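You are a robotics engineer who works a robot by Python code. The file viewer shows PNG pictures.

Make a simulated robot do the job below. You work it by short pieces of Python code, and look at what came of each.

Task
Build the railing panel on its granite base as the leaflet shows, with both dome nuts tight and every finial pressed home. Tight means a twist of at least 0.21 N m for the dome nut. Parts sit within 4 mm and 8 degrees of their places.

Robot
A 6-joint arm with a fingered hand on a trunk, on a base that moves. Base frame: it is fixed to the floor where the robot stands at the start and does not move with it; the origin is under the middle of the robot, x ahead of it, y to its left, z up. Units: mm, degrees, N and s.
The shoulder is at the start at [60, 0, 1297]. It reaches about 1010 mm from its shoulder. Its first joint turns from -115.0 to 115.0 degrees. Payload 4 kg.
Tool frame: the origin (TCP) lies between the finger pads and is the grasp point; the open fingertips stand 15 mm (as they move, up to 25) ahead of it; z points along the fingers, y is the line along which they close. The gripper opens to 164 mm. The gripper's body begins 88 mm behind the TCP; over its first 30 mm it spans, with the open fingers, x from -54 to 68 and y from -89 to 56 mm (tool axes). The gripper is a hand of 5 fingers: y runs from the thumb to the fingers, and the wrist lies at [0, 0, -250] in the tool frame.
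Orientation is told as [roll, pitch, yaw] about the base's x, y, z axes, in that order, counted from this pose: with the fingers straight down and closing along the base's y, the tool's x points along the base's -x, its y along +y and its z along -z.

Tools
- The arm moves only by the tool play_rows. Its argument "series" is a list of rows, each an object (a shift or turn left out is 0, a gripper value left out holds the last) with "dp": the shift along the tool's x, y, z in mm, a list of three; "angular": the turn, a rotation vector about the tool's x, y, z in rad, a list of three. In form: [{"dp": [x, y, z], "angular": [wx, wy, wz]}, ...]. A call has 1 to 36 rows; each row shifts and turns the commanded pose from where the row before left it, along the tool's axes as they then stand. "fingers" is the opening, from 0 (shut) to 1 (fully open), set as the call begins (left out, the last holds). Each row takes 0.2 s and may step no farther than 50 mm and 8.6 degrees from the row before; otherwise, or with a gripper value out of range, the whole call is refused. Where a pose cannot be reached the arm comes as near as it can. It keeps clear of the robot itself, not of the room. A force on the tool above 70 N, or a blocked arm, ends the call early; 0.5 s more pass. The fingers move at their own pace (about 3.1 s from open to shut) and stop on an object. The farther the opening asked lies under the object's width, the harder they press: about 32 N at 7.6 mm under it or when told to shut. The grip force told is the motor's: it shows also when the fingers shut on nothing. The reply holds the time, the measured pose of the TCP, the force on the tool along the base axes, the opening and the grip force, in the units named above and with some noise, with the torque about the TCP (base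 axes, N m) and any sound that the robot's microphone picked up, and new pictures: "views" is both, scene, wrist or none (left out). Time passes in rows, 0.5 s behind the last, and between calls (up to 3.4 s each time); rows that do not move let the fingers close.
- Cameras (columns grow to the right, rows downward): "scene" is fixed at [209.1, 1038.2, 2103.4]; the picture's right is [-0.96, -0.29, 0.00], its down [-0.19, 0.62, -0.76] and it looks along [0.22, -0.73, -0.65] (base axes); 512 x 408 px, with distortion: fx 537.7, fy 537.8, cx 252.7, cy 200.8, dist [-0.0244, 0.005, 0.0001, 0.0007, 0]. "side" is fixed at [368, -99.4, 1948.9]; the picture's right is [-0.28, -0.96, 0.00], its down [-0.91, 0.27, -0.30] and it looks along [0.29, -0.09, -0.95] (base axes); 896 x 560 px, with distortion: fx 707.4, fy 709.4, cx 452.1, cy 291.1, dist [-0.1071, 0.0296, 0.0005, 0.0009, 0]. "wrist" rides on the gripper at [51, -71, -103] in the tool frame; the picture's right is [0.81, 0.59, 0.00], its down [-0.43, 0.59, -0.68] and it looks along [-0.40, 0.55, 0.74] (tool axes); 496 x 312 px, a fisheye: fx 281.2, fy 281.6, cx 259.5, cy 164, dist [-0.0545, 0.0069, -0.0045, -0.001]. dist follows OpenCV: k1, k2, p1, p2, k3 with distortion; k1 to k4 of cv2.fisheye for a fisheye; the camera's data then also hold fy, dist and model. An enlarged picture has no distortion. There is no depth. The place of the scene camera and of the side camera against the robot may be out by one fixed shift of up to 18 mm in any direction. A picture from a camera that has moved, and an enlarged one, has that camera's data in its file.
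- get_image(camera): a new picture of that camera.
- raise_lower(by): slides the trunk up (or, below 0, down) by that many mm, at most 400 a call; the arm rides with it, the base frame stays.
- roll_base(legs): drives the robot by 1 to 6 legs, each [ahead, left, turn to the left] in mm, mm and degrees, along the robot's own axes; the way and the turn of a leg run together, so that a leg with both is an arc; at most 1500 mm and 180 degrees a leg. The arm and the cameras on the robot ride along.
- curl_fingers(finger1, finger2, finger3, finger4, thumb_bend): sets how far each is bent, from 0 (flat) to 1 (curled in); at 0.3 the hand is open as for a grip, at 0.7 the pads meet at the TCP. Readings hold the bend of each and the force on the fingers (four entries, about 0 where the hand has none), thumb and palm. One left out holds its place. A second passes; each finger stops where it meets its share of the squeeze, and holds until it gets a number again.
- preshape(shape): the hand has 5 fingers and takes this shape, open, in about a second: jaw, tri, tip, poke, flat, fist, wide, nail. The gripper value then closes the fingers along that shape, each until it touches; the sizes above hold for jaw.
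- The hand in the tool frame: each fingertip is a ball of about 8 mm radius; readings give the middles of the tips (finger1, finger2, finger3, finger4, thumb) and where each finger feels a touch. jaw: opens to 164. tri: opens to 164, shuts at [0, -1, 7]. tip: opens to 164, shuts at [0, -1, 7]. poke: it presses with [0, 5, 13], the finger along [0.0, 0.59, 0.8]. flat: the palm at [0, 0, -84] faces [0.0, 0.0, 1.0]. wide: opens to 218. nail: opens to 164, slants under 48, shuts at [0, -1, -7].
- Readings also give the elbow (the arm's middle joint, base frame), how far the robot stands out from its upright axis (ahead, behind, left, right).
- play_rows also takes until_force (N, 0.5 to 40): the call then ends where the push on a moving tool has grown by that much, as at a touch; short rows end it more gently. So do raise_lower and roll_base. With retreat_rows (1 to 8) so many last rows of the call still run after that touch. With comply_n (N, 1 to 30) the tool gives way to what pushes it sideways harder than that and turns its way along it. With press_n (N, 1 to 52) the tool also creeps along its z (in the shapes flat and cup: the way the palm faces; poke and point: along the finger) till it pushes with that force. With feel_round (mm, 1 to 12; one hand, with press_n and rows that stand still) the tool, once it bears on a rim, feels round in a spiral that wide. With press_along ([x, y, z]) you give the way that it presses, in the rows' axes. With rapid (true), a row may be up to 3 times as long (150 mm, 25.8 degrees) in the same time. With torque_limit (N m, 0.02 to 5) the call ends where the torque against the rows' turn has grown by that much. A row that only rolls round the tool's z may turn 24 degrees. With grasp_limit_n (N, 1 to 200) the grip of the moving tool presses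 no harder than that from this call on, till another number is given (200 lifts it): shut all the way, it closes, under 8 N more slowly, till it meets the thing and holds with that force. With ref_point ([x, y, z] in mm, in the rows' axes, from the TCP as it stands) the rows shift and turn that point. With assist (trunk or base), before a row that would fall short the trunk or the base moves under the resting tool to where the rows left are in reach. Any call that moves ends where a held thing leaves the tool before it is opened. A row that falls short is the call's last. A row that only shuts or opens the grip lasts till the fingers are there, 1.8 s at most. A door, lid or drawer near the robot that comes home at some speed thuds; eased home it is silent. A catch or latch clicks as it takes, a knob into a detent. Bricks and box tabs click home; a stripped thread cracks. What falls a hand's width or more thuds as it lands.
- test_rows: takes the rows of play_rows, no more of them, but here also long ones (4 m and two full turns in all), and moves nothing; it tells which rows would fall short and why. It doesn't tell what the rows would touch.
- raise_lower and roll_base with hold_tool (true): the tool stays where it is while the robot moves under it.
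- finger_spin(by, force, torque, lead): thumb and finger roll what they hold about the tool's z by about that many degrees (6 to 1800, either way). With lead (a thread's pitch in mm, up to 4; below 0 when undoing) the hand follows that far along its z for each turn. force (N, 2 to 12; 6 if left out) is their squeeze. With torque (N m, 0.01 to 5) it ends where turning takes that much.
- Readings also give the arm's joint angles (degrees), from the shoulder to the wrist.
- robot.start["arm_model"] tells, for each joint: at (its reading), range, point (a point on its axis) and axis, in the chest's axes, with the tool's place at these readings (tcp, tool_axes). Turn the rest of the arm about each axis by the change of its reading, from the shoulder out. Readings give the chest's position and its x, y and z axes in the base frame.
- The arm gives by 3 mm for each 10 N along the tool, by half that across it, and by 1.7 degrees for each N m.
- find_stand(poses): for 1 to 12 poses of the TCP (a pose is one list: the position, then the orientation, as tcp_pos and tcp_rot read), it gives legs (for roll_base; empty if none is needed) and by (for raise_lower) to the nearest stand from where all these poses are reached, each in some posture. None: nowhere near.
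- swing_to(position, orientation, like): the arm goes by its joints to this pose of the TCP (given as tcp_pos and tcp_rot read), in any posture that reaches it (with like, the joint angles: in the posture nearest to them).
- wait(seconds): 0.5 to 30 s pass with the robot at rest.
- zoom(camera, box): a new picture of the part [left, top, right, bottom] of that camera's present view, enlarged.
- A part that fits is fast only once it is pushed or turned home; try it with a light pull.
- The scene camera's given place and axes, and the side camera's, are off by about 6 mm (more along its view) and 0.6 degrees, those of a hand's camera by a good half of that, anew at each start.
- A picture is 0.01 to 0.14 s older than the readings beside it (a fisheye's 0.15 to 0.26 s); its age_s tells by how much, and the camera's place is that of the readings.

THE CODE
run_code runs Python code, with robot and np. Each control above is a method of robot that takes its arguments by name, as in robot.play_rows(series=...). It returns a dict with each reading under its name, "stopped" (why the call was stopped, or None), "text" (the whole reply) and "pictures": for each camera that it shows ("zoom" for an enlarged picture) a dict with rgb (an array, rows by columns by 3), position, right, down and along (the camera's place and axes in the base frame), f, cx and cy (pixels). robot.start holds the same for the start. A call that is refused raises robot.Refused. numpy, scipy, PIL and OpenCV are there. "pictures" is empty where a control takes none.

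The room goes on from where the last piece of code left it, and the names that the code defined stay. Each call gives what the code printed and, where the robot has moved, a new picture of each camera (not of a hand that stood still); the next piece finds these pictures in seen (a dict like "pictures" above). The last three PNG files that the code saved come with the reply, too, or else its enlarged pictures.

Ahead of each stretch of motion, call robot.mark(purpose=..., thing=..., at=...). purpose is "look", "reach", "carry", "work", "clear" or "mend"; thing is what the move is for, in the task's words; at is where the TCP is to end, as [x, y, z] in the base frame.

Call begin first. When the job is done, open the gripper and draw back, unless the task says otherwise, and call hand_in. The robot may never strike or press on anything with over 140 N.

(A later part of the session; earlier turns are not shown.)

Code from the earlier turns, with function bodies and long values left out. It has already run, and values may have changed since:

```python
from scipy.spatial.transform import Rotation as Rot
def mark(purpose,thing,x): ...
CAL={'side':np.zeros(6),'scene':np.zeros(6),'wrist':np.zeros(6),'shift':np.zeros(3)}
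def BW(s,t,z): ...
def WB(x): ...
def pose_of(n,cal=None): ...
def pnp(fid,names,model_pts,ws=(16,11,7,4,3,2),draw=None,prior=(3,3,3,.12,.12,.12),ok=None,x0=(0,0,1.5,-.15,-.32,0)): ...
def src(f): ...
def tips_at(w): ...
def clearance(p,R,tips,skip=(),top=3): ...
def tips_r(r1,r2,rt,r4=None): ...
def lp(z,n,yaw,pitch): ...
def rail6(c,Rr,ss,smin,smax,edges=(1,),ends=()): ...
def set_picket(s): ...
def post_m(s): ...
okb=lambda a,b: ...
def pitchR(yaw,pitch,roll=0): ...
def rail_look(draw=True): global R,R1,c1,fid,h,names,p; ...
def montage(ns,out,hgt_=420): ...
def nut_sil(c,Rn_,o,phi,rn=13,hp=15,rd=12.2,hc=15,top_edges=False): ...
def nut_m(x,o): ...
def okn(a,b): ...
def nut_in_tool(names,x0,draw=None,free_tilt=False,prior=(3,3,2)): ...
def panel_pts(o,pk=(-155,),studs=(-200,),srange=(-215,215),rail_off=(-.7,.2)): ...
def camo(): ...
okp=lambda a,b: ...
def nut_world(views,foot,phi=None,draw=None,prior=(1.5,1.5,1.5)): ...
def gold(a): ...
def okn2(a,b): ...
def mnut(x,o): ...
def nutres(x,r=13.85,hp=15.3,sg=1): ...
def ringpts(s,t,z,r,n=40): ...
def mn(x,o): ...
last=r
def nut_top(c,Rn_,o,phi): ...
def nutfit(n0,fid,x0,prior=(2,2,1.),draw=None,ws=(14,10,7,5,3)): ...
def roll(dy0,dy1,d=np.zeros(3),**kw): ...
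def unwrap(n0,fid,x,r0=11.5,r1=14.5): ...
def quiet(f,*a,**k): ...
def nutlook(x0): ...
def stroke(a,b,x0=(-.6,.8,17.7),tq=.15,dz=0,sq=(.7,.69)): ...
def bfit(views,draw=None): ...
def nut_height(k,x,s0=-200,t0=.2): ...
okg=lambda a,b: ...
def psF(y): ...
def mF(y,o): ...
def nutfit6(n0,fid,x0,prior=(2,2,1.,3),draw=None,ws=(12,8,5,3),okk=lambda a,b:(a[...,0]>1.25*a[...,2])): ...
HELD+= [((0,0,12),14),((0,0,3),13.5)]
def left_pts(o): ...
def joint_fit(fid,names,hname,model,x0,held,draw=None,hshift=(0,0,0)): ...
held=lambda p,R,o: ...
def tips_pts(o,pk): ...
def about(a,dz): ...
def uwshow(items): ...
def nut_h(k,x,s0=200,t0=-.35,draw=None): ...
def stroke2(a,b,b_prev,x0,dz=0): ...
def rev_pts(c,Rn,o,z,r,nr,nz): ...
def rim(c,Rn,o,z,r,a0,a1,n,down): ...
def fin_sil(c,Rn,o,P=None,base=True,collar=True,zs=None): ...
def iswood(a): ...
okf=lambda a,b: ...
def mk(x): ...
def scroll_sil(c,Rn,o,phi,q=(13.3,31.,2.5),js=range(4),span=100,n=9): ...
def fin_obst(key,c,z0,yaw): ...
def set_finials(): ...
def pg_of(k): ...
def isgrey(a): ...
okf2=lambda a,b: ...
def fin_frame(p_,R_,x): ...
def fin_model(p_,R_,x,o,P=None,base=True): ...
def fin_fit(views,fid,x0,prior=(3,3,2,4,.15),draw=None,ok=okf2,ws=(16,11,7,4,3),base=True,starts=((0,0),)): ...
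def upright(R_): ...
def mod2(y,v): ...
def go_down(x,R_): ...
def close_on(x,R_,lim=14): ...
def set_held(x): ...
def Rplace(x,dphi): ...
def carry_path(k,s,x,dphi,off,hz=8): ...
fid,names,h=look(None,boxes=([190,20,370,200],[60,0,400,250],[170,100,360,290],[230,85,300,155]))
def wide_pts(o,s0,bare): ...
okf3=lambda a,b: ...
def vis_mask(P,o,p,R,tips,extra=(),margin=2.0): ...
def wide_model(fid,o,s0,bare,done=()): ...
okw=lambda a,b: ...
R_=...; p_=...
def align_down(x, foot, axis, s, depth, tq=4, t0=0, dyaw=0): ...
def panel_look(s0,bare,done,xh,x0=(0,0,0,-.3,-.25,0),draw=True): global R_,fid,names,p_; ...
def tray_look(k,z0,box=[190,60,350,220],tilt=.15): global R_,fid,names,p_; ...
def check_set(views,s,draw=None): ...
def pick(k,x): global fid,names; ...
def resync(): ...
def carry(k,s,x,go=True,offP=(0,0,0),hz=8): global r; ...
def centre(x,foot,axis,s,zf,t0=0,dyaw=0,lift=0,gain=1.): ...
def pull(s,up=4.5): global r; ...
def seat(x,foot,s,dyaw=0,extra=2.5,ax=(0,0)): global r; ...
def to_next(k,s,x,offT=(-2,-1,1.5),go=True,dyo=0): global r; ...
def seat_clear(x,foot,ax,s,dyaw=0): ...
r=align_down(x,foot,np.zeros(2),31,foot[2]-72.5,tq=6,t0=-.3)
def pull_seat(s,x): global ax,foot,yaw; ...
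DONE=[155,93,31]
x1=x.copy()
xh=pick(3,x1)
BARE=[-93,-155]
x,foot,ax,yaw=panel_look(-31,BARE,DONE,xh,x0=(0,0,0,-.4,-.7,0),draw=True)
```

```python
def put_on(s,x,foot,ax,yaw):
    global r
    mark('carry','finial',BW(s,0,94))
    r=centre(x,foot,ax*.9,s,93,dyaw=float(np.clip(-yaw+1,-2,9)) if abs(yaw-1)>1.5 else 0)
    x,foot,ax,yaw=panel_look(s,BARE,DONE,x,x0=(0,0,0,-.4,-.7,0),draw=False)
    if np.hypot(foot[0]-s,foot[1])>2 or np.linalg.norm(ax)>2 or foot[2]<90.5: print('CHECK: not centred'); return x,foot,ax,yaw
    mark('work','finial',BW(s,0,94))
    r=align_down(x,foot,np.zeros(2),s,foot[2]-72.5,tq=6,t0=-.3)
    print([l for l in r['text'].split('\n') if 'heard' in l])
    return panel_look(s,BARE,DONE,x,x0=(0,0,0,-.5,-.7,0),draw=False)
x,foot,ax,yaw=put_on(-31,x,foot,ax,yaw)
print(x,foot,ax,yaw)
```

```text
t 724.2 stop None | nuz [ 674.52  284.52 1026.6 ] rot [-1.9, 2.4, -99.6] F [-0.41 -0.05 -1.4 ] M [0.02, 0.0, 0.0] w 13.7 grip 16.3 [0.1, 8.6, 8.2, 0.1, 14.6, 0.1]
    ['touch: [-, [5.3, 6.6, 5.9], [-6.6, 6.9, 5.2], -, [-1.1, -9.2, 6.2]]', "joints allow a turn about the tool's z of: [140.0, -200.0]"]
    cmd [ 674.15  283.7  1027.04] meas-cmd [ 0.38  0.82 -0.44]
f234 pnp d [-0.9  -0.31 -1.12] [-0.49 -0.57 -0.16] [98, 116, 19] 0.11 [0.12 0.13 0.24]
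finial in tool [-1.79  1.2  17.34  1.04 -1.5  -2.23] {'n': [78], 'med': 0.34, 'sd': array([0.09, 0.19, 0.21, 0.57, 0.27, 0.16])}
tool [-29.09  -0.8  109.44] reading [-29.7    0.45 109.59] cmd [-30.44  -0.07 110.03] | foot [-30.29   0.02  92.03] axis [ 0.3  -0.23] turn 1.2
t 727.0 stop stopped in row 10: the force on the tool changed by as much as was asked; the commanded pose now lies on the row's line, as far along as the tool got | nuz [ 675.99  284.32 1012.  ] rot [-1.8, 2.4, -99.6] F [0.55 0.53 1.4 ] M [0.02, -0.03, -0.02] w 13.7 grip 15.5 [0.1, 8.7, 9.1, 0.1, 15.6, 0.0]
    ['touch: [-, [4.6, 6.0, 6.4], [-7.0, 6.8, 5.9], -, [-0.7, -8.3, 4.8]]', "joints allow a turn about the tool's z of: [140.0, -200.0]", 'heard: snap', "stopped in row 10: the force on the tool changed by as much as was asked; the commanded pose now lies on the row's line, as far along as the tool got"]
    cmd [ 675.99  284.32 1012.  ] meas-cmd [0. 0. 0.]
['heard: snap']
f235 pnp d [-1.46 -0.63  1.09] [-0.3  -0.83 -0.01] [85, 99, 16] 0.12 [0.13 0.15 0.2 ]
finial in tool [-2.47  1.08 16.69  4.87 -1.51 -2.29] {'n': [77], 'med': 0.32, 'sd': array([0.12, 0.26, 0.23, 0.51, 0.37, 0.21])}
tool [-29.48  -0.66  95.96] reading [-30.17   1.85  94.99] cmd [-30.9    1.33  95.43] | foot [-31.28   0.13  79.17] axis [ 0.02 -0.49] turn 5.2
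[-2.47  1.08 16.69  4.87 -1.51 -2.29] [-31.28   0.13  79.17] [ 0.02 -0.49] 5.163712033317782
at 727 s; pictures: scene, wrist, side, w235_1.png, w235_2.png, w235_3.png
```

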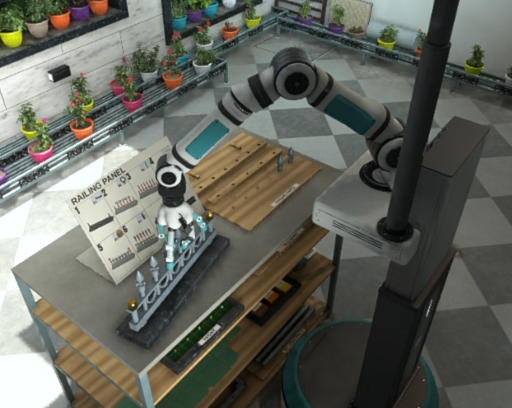

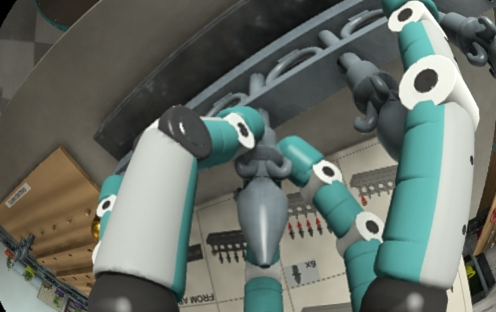

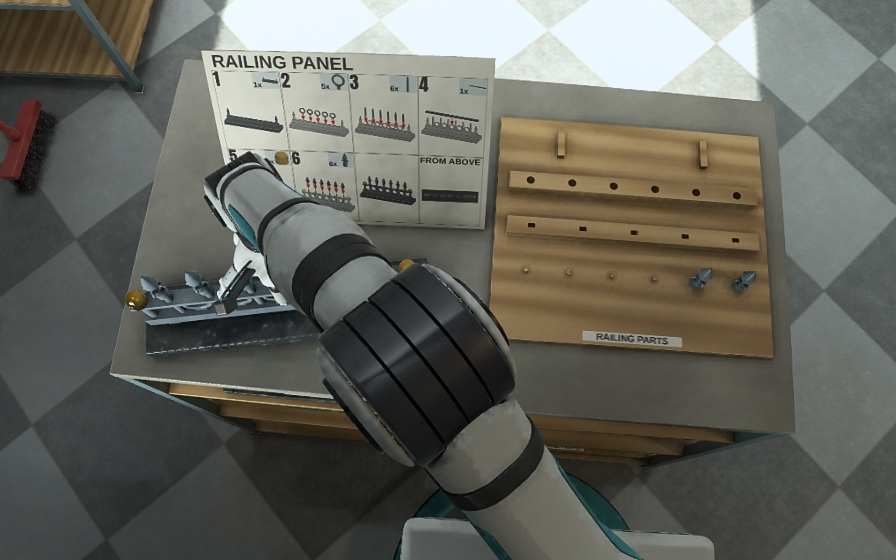

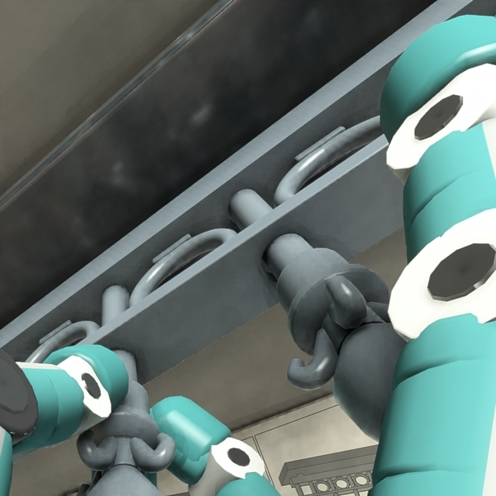

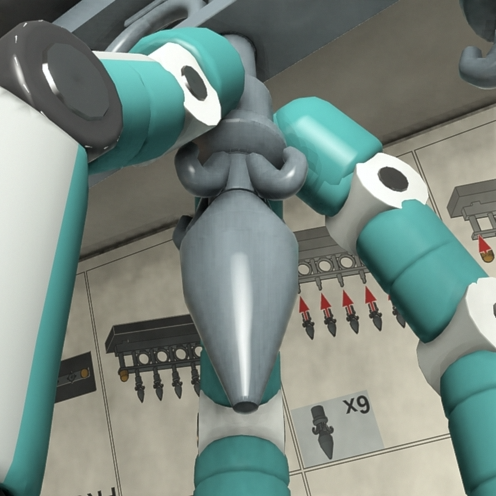

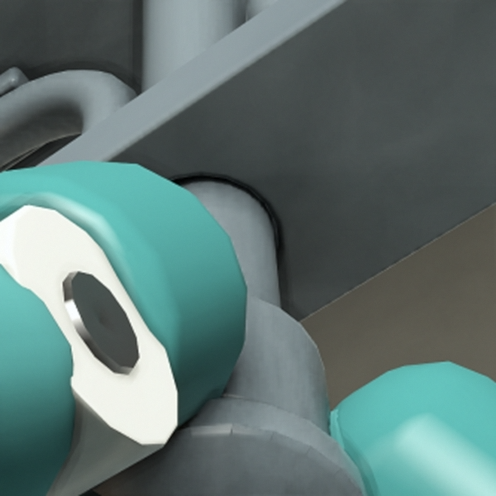

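```python
for dyw in (0,-2,-3,-4,-5):
    R1=Rot.from_rotvec([0,0,np.radians(dyw)]).as_matrix()@R_
    print(dyw,[clearance(p_+[0,0,-1],R1,t,skip=('set-31',),top=2) for t in (np.array(last['fingertips']),tips_r(104,16,16),tips_at(44))])
```

```text
0 [[('top3d', 11.3), ('top3c', 13.5)], [('top3c', 7.5), ('top3d', 8.0)], [('top3d', 11.1), ('top3c', 12.7)]]
-2 [[('top3d', 9.6), ('top3c', 12.1)], [('top3c', 5.6), ('top3d', 6.0)], [('top3d', 9.3), ('top2s2', 9.4)]]
-3 [[('top3d', 8.7), ('top3c', 11.4)], [('top3c', 4.7), ('top3d', 5.0)], [('top2s2', 7.4), ('top3d', 8.4)]]
-4 [[('top3d', 7.9), ('top3c', 10.8)], [('top3c', 3.9), ('top3d', 3.9)], [('top2s2', 5.3), ('top3d', 7.5)]]
-5 [[('top3d', 7.1), ('top3c', 10.2)], [('top3d', 2.9), ('top3c', 3.0)], [('top2s2', 3.4), ('top3d', 6.7)]]
at 727 s; pictures: none, as the robot has not moved
```

```python
def pull_seat(s,x,lo=-3.2):
    global foot,ax,yaw
    pull(s); fz=float([l for l in r['text'].split('\n') if l.startswith('mean force')][0].split(',')[-1].strip(' ]'))
    x,foot,ax,yaw=panel_look(s,BARE,DONE,x,x0=(0,0,0,-.5,-.7,0),draw=False)
    print('pull Fz',fz)
    if not (fz<-1.0 and foot[2]>80): print('CHECK: not sure it holds'); return x
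    seat(x,foot,s,dyaw=float(np.clip(-yaw,lo,6)) if abs(yaw)>1.5 else 0,extra=2.3)
    x,foot,ax,yaw=panel_look(s,BARE,DONE,x,x0=(0,0,0,-.5,-.7,0),draw=False)
    return x
x=pull_seat(-31,x)
print(x,foot,ax,yaw)
resync(); to_next(4,-31,x,offT=(-3.5,-1.5,0),go=False,dyo=2)
```

```text
t 728.2 stop None | nuz [ 674.61  284.01 1014.7 ] rot [-1.8, 2.4, -99.6] F [ 0.35  0.77 -1.6 ] M [-0.02, -0.01, 0.01] w 13.0 grip 11.6 [0.1, 6.0, 6.1, 0.0, 10.8, 0.0]
    ['mean force: [0.24, -0.21, -1.45]', 'touch: [-, [4.6, 6.4, 6.2], [-7.9, 6.8, 5.5], -, [-2.2, -8.9, 6.3]]', "joints allow a turn about the tool's z of: [140.0, -200.0]"]
    cmd [ 675.61  283.5  1016.94] meas-cmd [-1.    0.51 -2.24]
['wrist_force: [0.6, 0.6, -1.6]', 'mean force: [0.24, -0.21, -1.45]', 'finger_force: 11.6', 'finger forces: [0.1, 6.0, 6.1, 0.0, 10.8, 0.0]']
f236 pnp d [-0.87 -0.07  0.16] [-0.77 -0.62 -0.22] [90, 102, 19] 0.13 [0.13 0.12 0.24]
finial in tool [-2.44  0.71 17.41  4.64 -1.23 -1.81] {'n': [79], 'med': 0.34, 'sd': array([0.12, 0.25, 0.23, 0.5 , 0.34, 0.21])}
tool [-28.83  -1.    98.8 ] reading [-30.21   0.44  97.69] cmd [-30.9    1.33  99.93] | foot [-30.76  -0.63  81.32] axis [ 0.13 -0.1 ] turn 4.8
pull Fz -1.45
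t 729.3 stop None | nuz [ 673.89  284.49 1009.6 ] rot [-1.9, 2.3, -102.5] F [-0.81  0.44  3.9 ] M [-0.01, -0.01, 0.01] w 13.8 grip 16.3 [0.0, 8.0, 9.9, 0.0, 16.0, 0.0]
    ['mean force: [0.22, 0.34, 3.93]', 'touch: [-, [5.0, 6.0, 5.9], [-6.8, 7.0, 5.7], -, [-0.9, -9.2, 6.0]]', "joints allow a turn about the tool's z of: [140.0, -200.0]"]
    cmd [ 676.17  283.44 1011.02] meas-cmd [-2.27  1.06 -1.42]
['mean force: [0.22, 0.34, 3.93]']
f237 pnp d [-0.55 -0.96  0.9 ] [-0.24 -0.69  0.04] [83, 100, 15] 0.13 [0.16 0.13 0.28]
finial in tool [-2.42  0.6  16.6   4.12 -1.06 -1.41] {'n': [81], 'med': 0.34, 'sd': array([0.13, 0.28, 0.21, 0.54, 0.35, 0.21])}
tool [-30.26  -0.81  94.65] reading [-29.61  -0.17  92.59] cmd [-31.07   1.86  94.01] | foot [-32.06  -0.62  77.96] axis [-0.77  0.08] turn 1.6
[-2.42  0.6  16.6   4.12 -1.06 -1.41] [-32.06  -0.62  77.96] [-0.77  0.08] 1.5628239555991732
[(2, 'top4a', 8.6), (3, 'top4a', 8.0), (4, 'top4a', 7.9), (5, 'top4s2', 7.6), (6, 'top4a', 7.7), (7, 'top4c', 9.2), (8, 'top4a', 20.8), (9, 'top4d', 28.3), (10, 'top4c', 31.5), (11, 'nutR', 36.6), (12, 'nutR', 45.3), (13, 'nutR', 48.2), (14, 'nutR', 52.1), (15, 'nutR', 79.4), (16, 'nutR', 117.4), (17, 'fin5d', 109.3), (18, 'fin5d', 90.1), (19, 'fin5d', 80.8), (20, 'fin5d', 56.6), (21, 'fin5d', 42.0), (22, 'fin5d', 22.0), (23, 'fin5c', 13.7), (24, 'fin5a', 9.5), (25, 'fin5a', 9.2)]
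at 729 s; pictures: scene, wrist, side, w237_1.png, w237_2.png, w237_3.png
```

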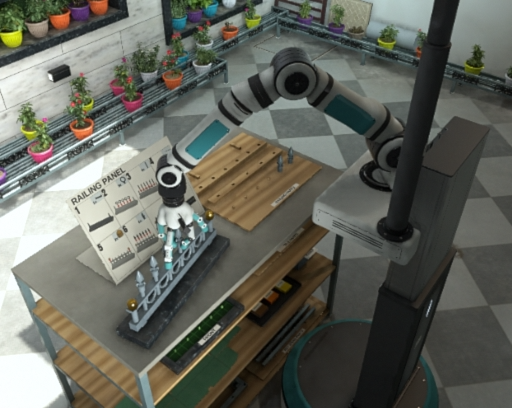

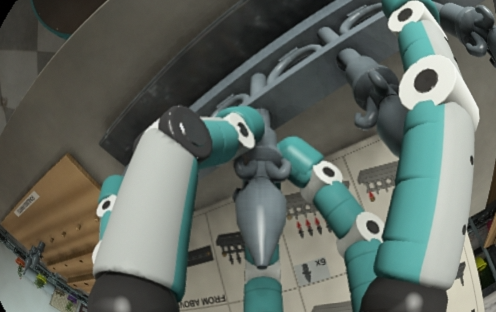

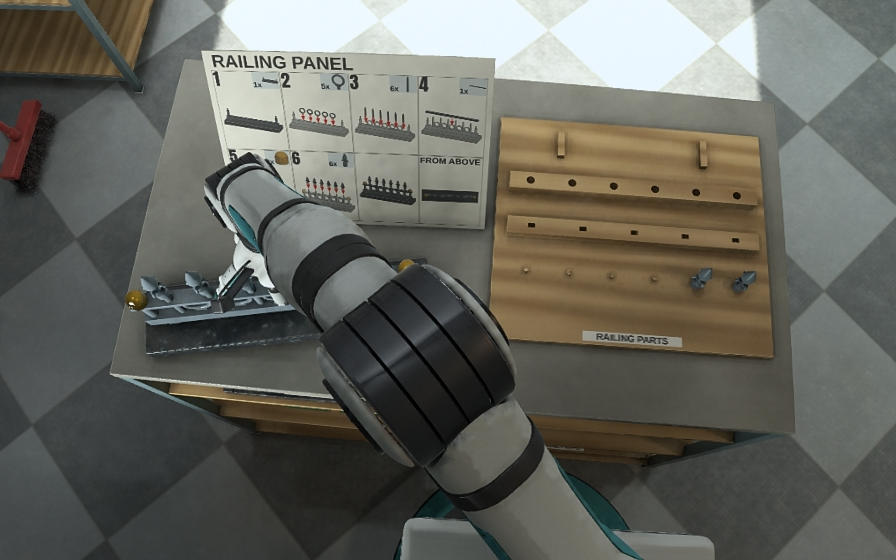

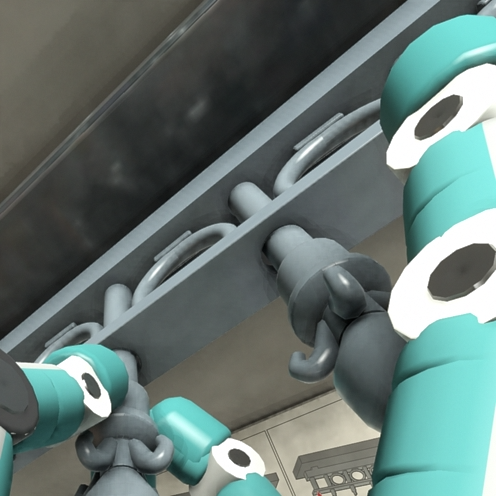

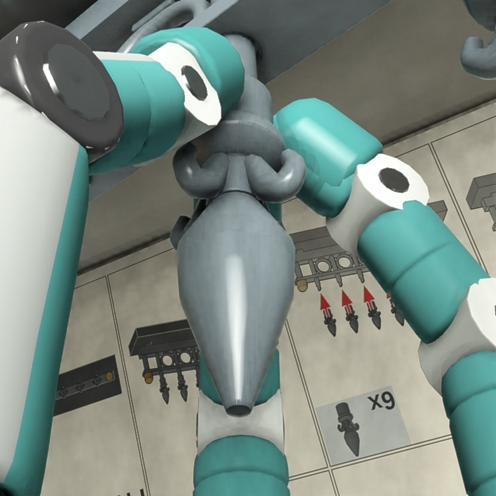

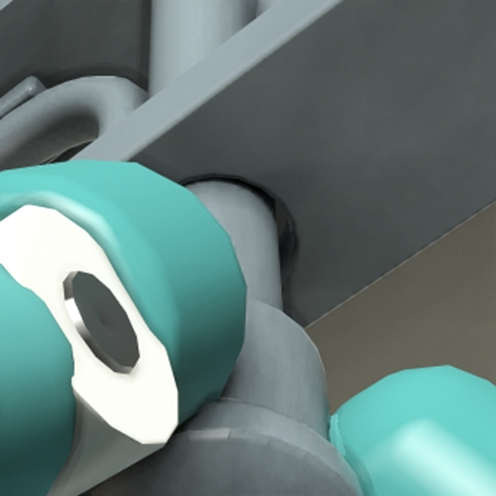

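```python
resync(); to_next(4,-31,x,offT=(-3.5,-1.5,0),go=True,dyo=2)
DONE=[155,93,31,-31]
x=tray_look(4,60)
```

```text
[(2, 'top4a', 8.6), (3, 'top4a', 8.0), (4, 'top4a', 7.9), (5, 'top4s2', 7.6), (6, 'top4a', 7.7), (7, 'top4c', 9.2), (8, 'top4a', 20.8), (9, 'top4d', 28.3), (10, 'top4c', 31.5), (11, 'nutR', 36.6), (12, 'nutR', 45.3), (13, 'nutR', 48.2), (14, 'nutR', 52.1), (15, 'nutR', 79.4), (16, 'nutR', 117.4), (17, 'fin5d', 109.3), (18, 'fin5d', 90.1), (19, 'fin5d', 80.8), (20, 'fin5d', 56.6), (21, 'fin5d', 42.0), (22, 'fin5d', 22.0), (23, 'fin5c', 13.7), (24, 'fin5a', 9.5), (25, 'fin5a', 9.2)]
t 735.4 stop None | nuz [ 761.37 -342.73  914.9 ] rot [-0.3, 0.5, -109.2] F [ 0.42 -0.27 -0.8 ] M [-0.01, 0.01, 0.0] w 44.0 grip 0.0 [0.1, 0.0, 0.0, 0.0, 0.0, 0.0]
    ["joints allow a turn about the tool's z of: [190.0, -150.0]"]
    cmd [ 760.61 -341.84  919.7 ] meas-cmd [ 0.76 -0.89 -4.8 ]
[[112.5, -37.1, -10.3], [16.7, 24.3, 6.6], [-17.7, 24.9, 5.8], [-109.1, -34.9, -6.2], [-0.7, -29.9, 7.4]]
finial in tool [-2.06 -1.51 57.21 -1.45 -0.04 -0.38] {'n': [86], 'med': 0.34, 'sd': array([0.1 , 0.13, 0.25, 0.68, 0.11, 0.1 ])}
at 735 s; pictures: scene, wrist, side, w238_0.png, o1.png
```

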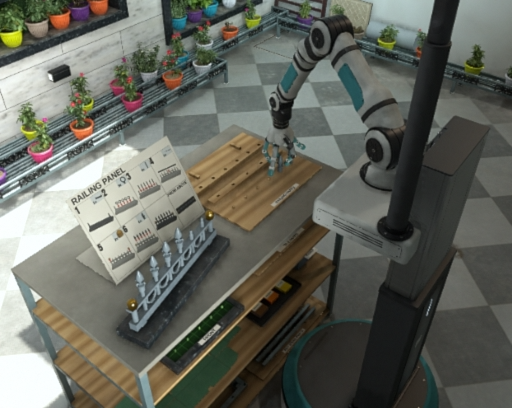

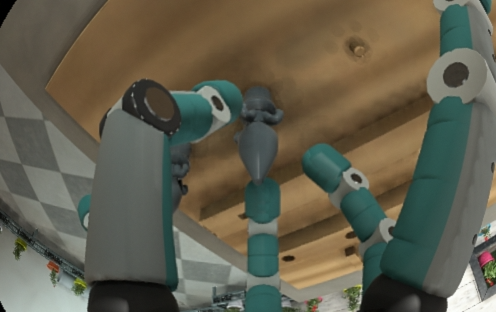

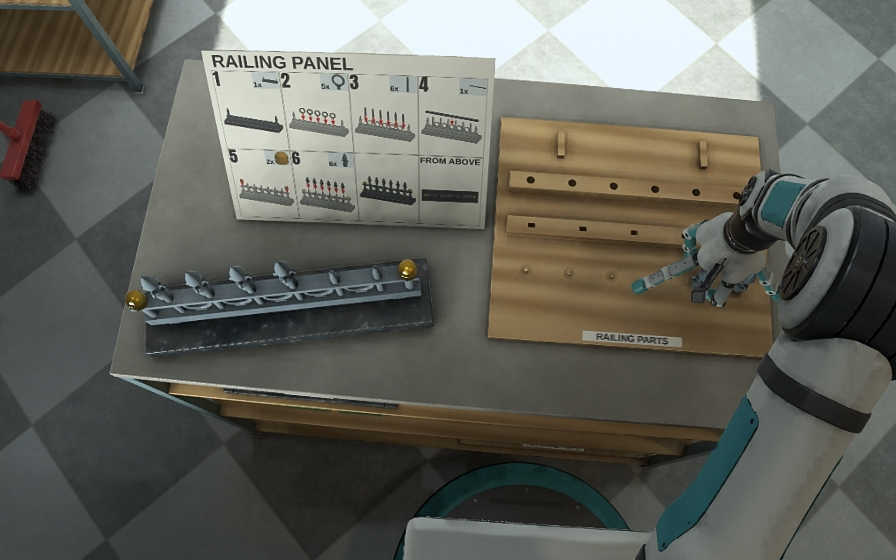

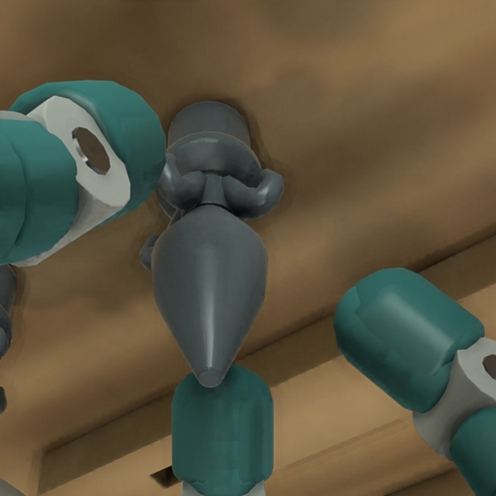

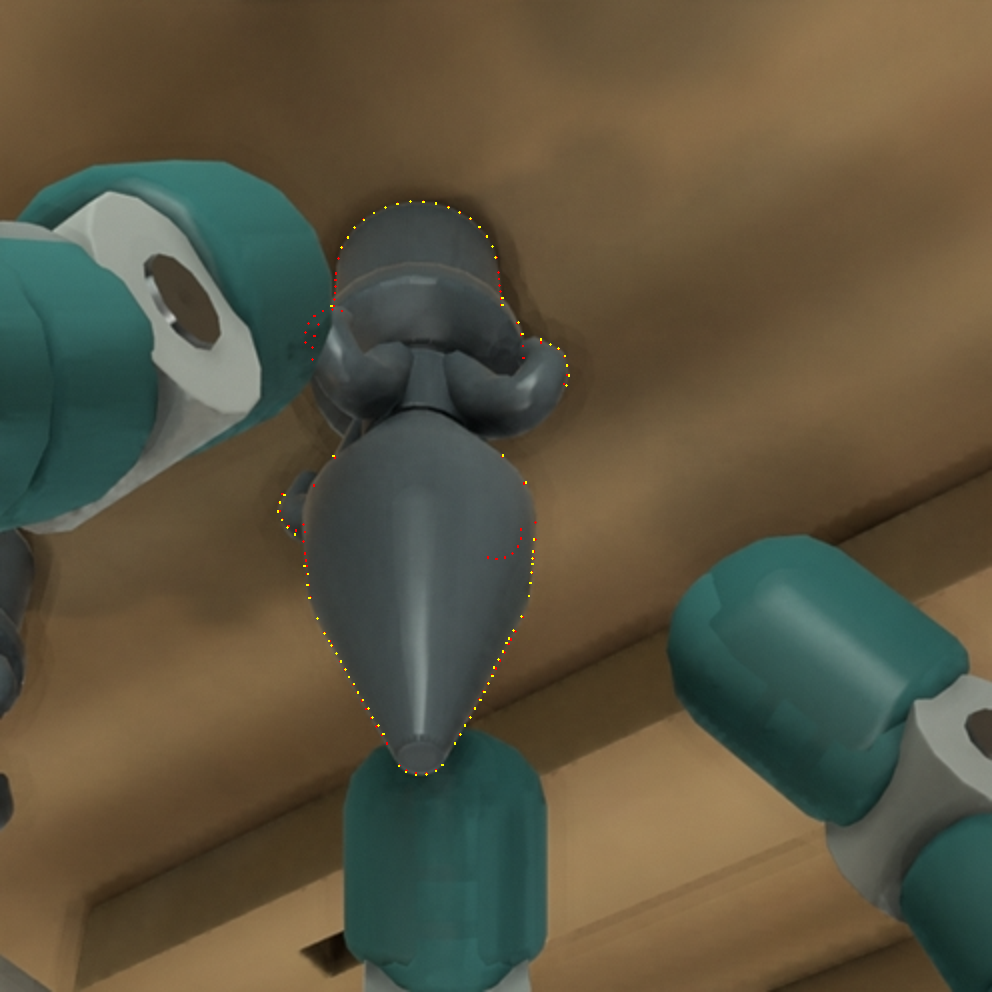

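```python
x1=x.copy(); x1[2]-=.8
xh=pick(4,x1)
print(xh)
carry(4,-93,xh,go=False,hz=10)
```

```text
t 737.8 stop None | nuz [ 758.62 -345.37  876.8 ] rot [-0.1, 0.1, -109.1] F [ 0.06 -0.73  0.5 ] M [-0.03, 0.0, 0.02] w 44.0 grip 0.0 [0.0, 0.0, 0.0, 0.1, 0.1, 0.1]
    ["joints allow a turn about the tool's z of: [190.0, -150.0]"]
    cmd [ 758.8  -343.11  880.29] meas-cmd [-0.18 -2.26 -3.49]
finial in tool [-0.39  0.39 17.9  -0.75  0.01 -0.19] {'n': [96], 'med': 0.41, 'sd': array([0.09, 0.12, 0.13, 0.54, 0.12, 0.1 ])}
t 740.4 stop None | nuz [ 760.04 -344.3   875.8 ] rot [-0.1, 0.1, -109.2] F [-0.54  0.01 -0.1 ] M [0.01, 0.0, 0.03] w 12.3 grip 11.4 [0.1, 7.3, 5.2, 0.0, 10.9, 0.1]
    ['mean force: [-0.02, 0.14, 0.47]', 'touch: [-, [6.5, 7.1, 6.7], [-4.6, 5.5, 6.3], -, [1.7, -9.2, 6.7]]', "joints allow a turn about the tool's z of: [190.0, -150.0]"]
    cmd [ 758.89 -342.9   879.39] meas-cmd [ 1.15 -1.4  -3.59]
[[96.1, -30.6, 2.1], [9.3, 12.7, 6.6], [-8.5, 11.1, 5.6], [-95.4, -30.9, 3.2], [0.0, -13.2, 6.5]] [None, [6.5, 7.1, 6.7], [-4.6, 5.5, 6.3], None, [1.7, -9.2, 6.7]]
finial in tool [ 0.67  0.61 16.13 -2.81 -1.02 -2.73] {'n': [84], 'med': 0.17, 'sd': array([0.09, 0.17, 0.22, 0.65, 0.29, 0.18])}
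[ 0.67  0.61 16.13 -2.81 -1.02 -2.73]
[(0, 'fin6a', 1.4), (1, 'fin6c', 4.0), (2, 'fin6d', 10.5), (3, 'fin6d', 22.8), (4, 'fin6d', 34.0), (5, 'fin6d', 58.9), (6, 'fin6d', 97.4), (7, 'fin6d', 140.5), (8, 'nutR', 140.3), (9, 'nutR', 101.4), (10, 'nutR', 70.4), (11, 'nutR', 53.5), (12, 'nutR', 49.8), (13, 'nutR', 28.5), (14, 'set-155', 26.8), (15, 'set-155', 24.0), (16, 'top4a', 21.3), (17, 'top4c', 19.9), (18, 'top4d', 17.1), (19, 'top4d', 15.8)]
20 [(2, 'fin6s2', 10.3), (2, 'fin6d', 10.5), (2, 'fin6d', 18.7)] dy 1.8120449997462313
at 740 s; pictures: scene, wrist, side, w239_0.png, w240_0.png, o1.png
```

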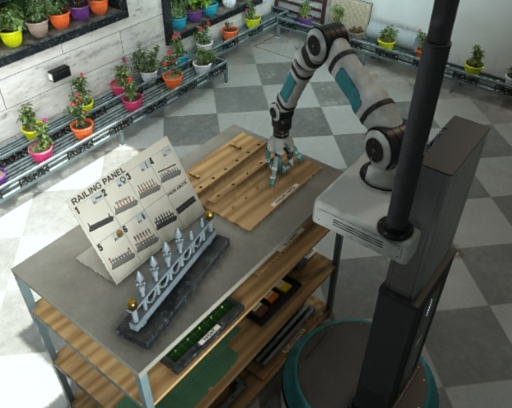

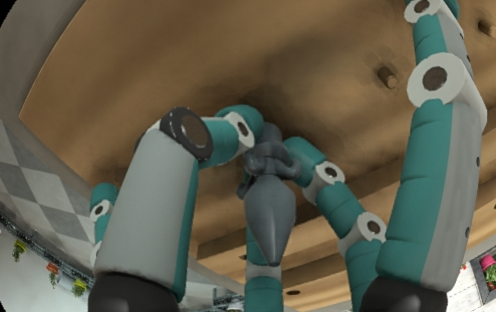

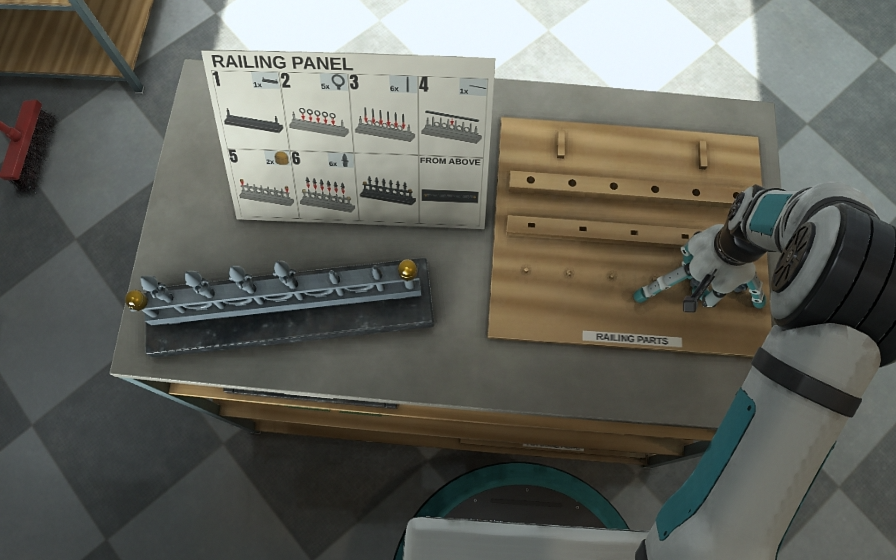

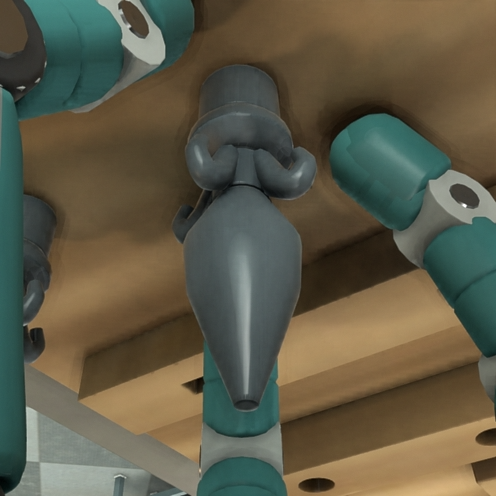

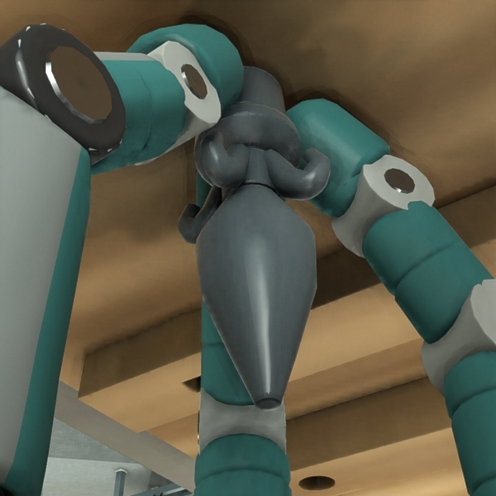

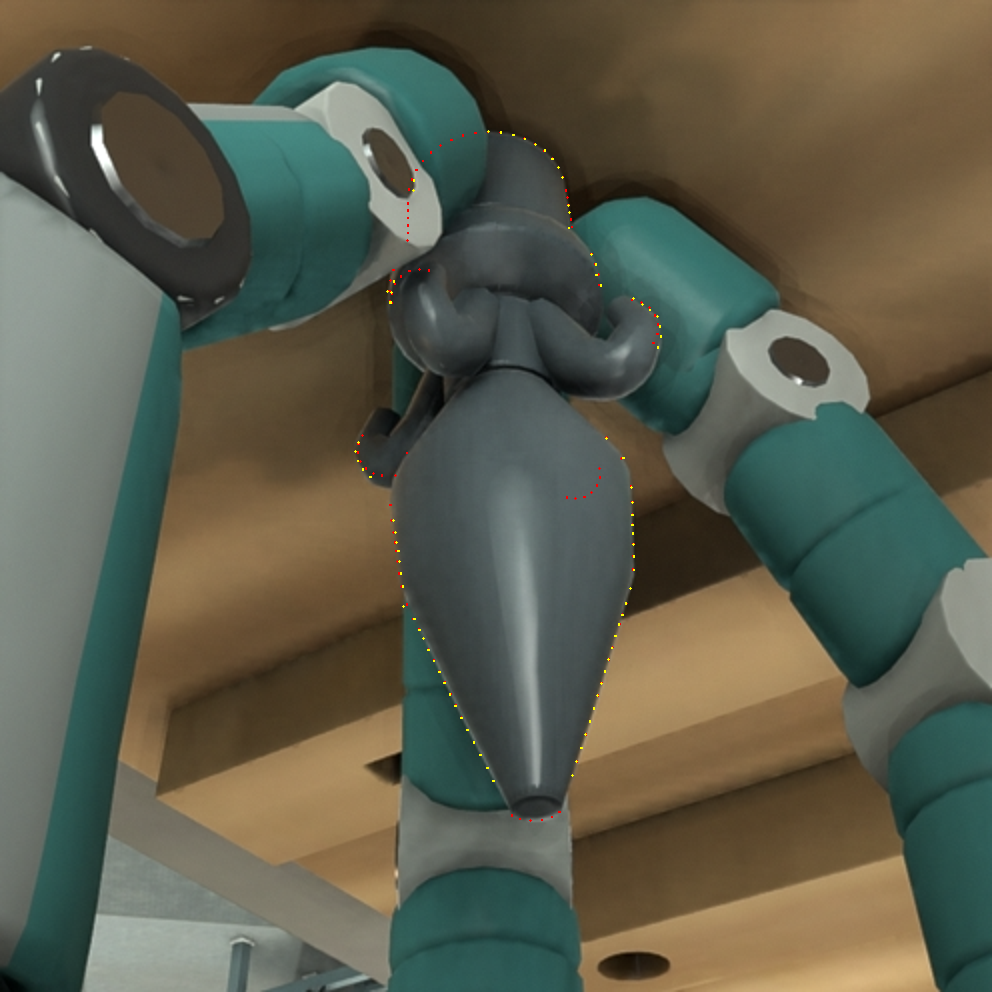

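```python
carry(4,-93,xh,go=True,hz=10)
HELD.clear(); BARE=[-155]
x,foot,ax,yaw=panel_look(-93,BARE,DONE,xh,x0=(0,0,0,-.4,-.7,0),draw=True)
print(x,foot,ax,yaw); seat_clear(x,foot,ax,-93,-yaw)
```

```text
[(0, 'fin6a', 1.4), (1, 'fin6c', 4.0), (2, 'fin6d', 10.5), (3, 'fin6d', 22.8), (4, 'fin6d', 34.0), (5, 'fin6d', 58.9), (6, 'fin6d', 97.4), (7, 'fin6d', 140.5), (8, 'nutR', 140.3), (9, 'nutR', 101.4), (10, 'nutR', 70.4), (11, 'nutR', 53.5), (12, 'nutR', 49.8), (13, 'nutR', 28.5), (14, 'set-155', 26.8), (15, 'set-155', 24.0), (16, 'top4a', 21.3), (17, 'top4c', 19.9), (18, 'top4d', 17.1), (19, 'top4d', 15.8)]
20 [(2, 'fin6s2', 10.3), (2, 'fin6d', 10.5), (2, 'fin6d', 18.7)] dy 1.8120449997462313
t 745.4 stop None | nuz [ 686.41  221.36 1035.2 ] rot [-0.8, 2.9, -98.2] F [ 0.61 -0.2  -0.2 ] M [0.0, -0.05, 0.0] w 12.3 grip 11.1 [0.0, 8.7, 4.4, 0.0, 12.2, 0.1]
    ['touch: [-, [8.0, 6.9, 7.7], [-4.8, 6.7, 5.3], -, [2.7, -8.5, 7.0]]', "joints allow a turn about the tool's z of: [150.0, -190.0]"]
    cmd [ 685.84  220.77 1032.59] meas-cmd [0.57 0.59 2.61]
[[90.1, -28.4, 4.9], [9.3, 12.7, 6.6], [-8.5, 11.1, 5.6], [-93.0, -30.4, 3.9], [0.0, -13.2, 6.5]]
f241 pnp d [-1.25  0.73 -2.06] [-0.65 -0.6  -0.17] [102, 125, 20] 0.09 [0.14 0.14 0.26]
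finial in tool [ 1.14  0.34 15.99 -2.32 -0.73 -2.32] {'n': [74], 'med': 0.2, 'sd': array([0.1 , 0.16, 0.22, 0.44, 0.29, 0.16])}
tool [-92.67  -1.47 117.23] reading [-93.97   0.4  118.19] cmd [-94.45  -0.27 115.58] | foot [-90.87  -1.22 101.3 ] axis [-0.03 -0.58] turn -0.8
[ 1.14  0.34 15.99 -2.32 -0.73 -2.32] [-90.87  -1.22 101.3 ] [-0.03 -0.58] -0.8177797075215101
clear at seat [('nutR', 5.7), ('top4d', 11.4), ('top4c', 12.5)]
at 745 s; pictures: scene, wrist, side, p1.png, p2.png, o1.png
```

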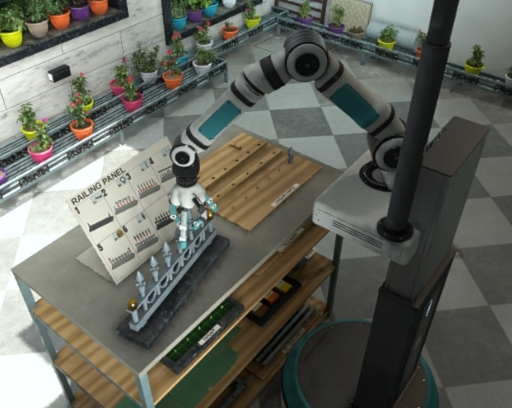

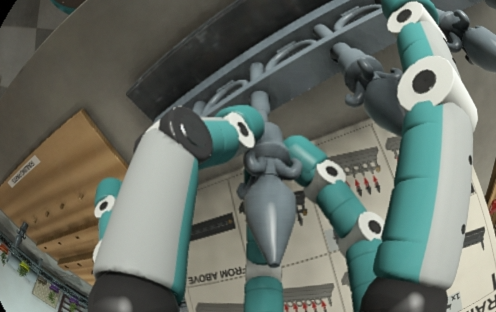

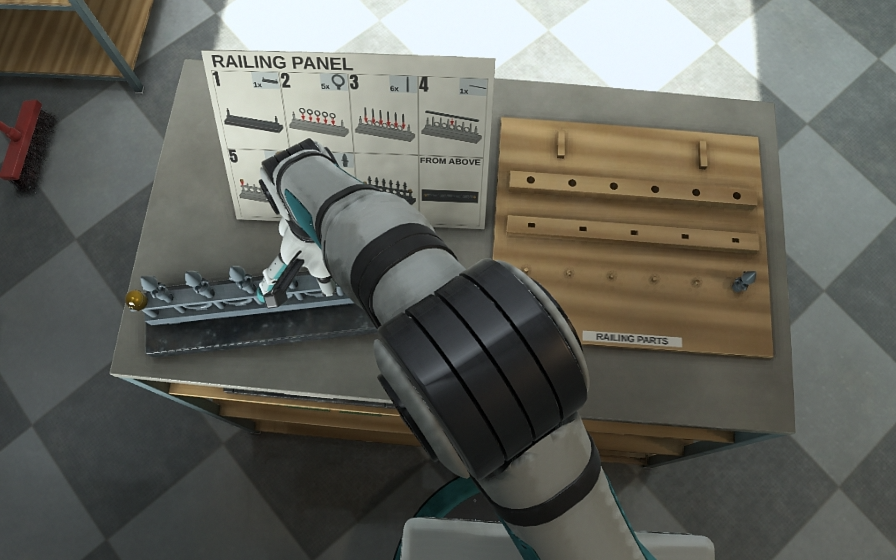

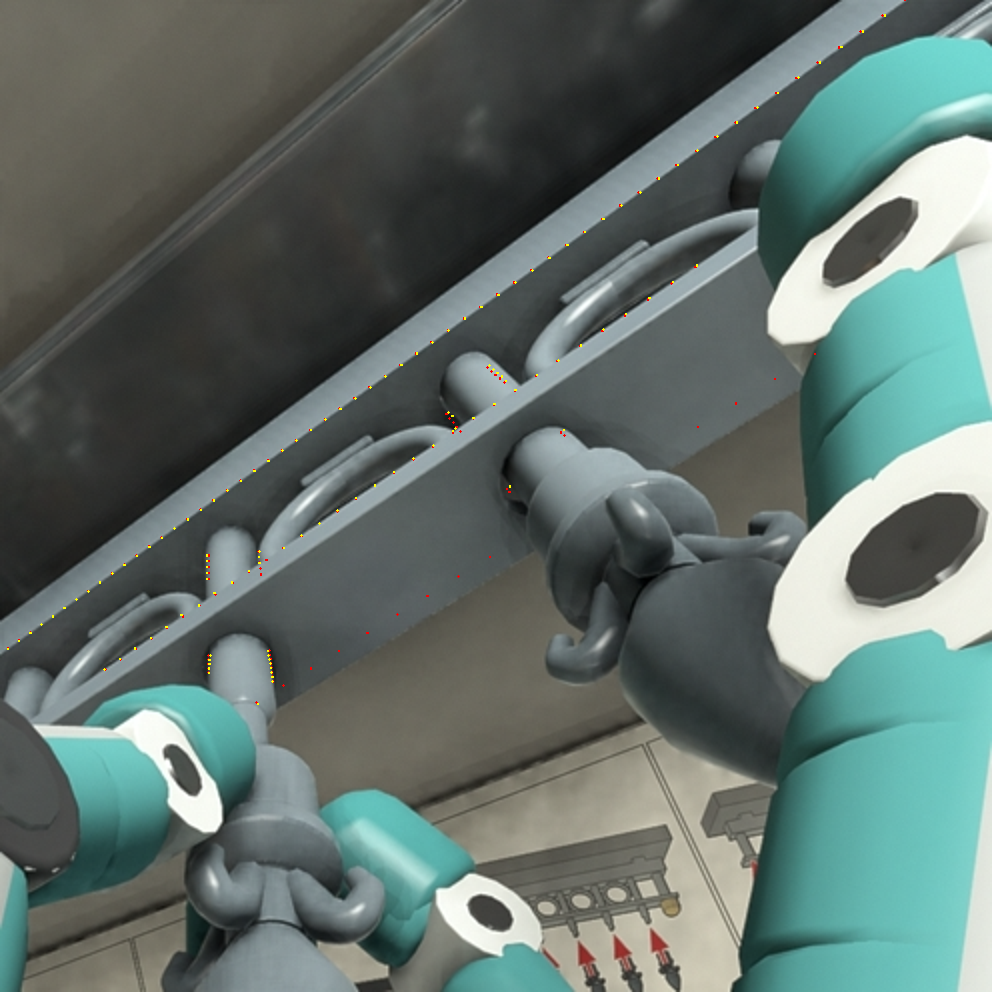

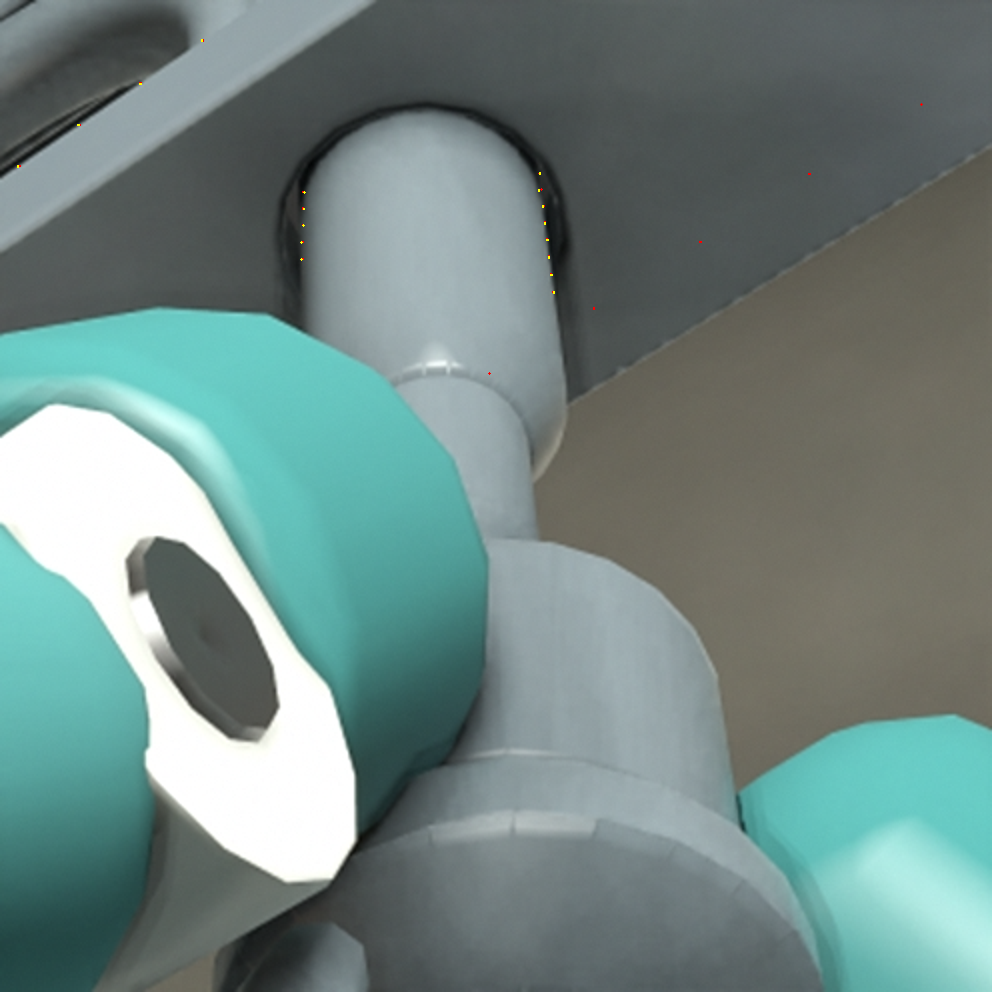

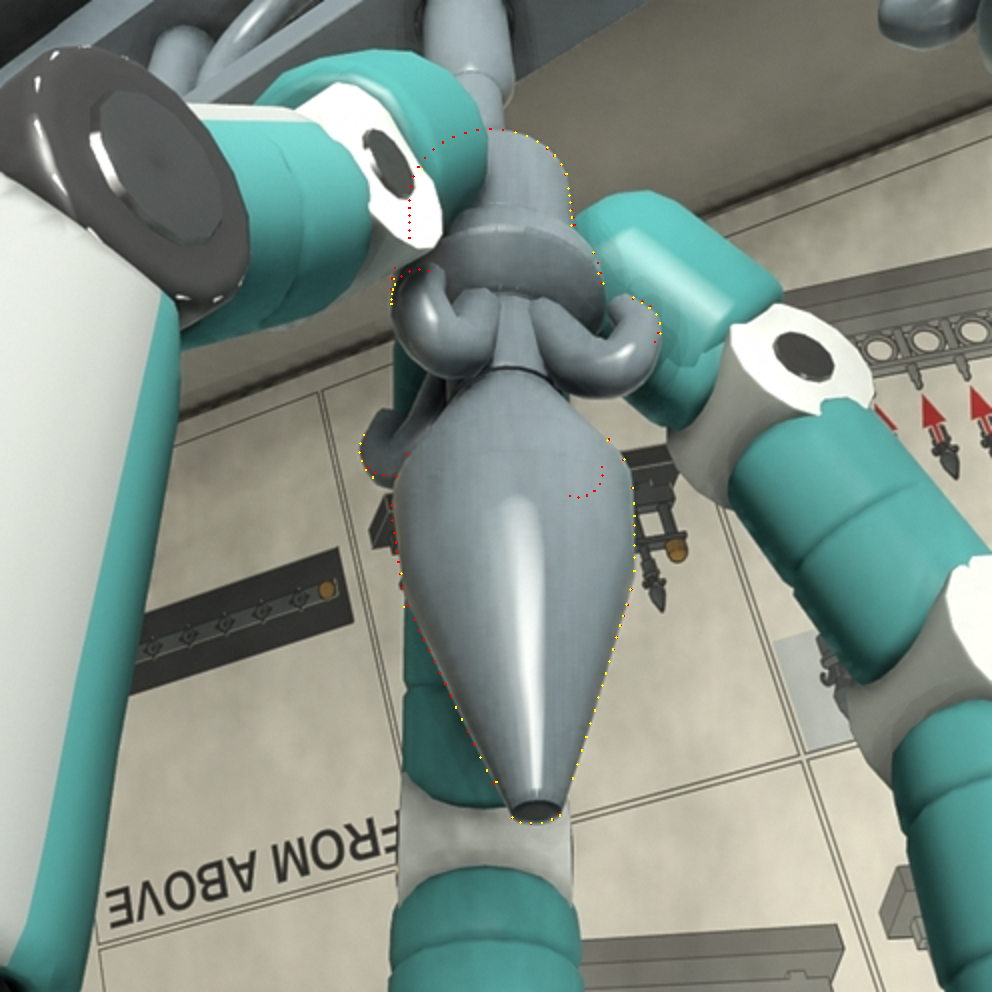

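```python
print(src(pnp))
o=pose_of(names[0])[0]
for x0 in [(0,0,0,-.4,-.7,0),(-1,0,-2,-.6,-.7,-.1),(0,-2,0,-.5,-.7,-.1),(0,2,0,-.5,-.7,-.1),(-2,0,0,-.5,-.7,-.1),(2,0,0,-.5,-.7,-.1),(0,0,2,-.5,-.7,-.1),(0,0,-3,-.5,-.7,-.1)]:
    CAL[fid]=np.array(x0,float)
    pp,RR=pnp(fid,[names[0],names[1],names[3]],wide_model(fid,o,-93,BARE,DONE),x0=list(x0),prior=(3,3,2,.2,.2,.2),ok=okw)
    print(x0,WB(pp))
```

```text
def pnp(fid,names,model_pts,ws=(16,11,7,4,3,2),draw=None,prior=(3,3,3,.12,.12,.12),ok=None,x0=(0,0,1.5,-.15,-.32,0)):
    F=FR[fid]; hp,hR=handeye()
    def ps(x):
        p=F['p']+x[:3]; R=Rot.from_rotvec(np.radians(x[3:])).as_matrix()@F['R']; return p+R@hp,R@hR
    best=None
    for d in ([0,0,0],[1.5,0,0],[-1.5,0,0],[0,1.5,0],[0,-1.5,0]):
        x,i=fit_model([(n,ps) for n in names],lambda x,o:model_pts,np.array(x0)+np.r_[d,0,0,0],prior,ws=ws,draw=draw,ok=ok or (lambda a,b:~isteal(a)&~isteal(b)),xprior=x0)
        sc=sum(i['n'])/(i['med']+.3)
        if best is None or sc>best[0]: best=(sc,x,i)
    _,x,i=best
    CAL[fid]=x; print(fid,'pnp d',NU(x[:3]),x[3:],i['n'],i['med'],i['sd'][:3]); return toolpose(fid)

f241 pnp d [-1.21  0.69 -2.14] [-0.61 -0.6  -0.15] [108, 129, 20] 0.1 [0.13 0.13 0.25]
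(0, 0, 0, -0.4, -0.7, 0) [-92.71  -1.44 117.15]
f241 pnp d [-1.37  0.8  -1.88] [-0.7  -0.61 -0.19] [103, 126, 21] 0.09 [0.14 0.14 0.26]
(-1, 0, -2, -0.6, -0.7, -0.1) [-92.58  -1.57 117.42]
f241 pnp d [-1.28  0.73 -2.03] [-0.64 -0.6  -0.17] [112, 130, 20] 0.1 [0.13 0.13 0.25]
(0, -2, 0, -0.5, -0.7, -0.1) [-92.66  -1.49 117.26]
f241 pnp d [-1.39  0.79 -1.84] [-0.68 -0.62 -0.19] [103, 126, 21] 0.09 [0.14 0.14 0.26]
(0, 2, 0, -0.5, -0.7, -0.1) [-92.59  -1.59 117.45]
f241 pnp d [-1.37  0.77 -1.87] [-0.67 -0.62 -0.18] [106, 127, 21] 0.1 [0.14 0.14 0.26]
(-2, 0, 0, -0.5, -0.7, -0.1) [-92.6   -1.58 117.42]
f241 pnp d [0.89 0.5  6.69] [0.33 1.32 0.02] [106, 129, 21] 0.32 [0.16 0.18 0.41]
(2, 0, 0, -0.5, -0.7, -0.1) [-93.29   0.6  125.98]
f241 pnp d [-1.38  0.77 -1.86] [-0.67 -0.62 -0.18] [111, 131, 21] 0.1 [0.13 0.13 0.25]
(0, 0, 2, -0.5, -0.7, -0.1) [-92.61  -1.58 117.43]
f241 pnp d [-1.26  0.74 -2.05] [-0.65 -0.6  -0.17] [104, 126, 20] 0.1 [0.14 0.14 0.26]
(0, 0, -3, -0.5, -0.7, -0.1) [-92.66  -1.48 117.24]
at 745 s; pictures: none, as the robot has not moved
```

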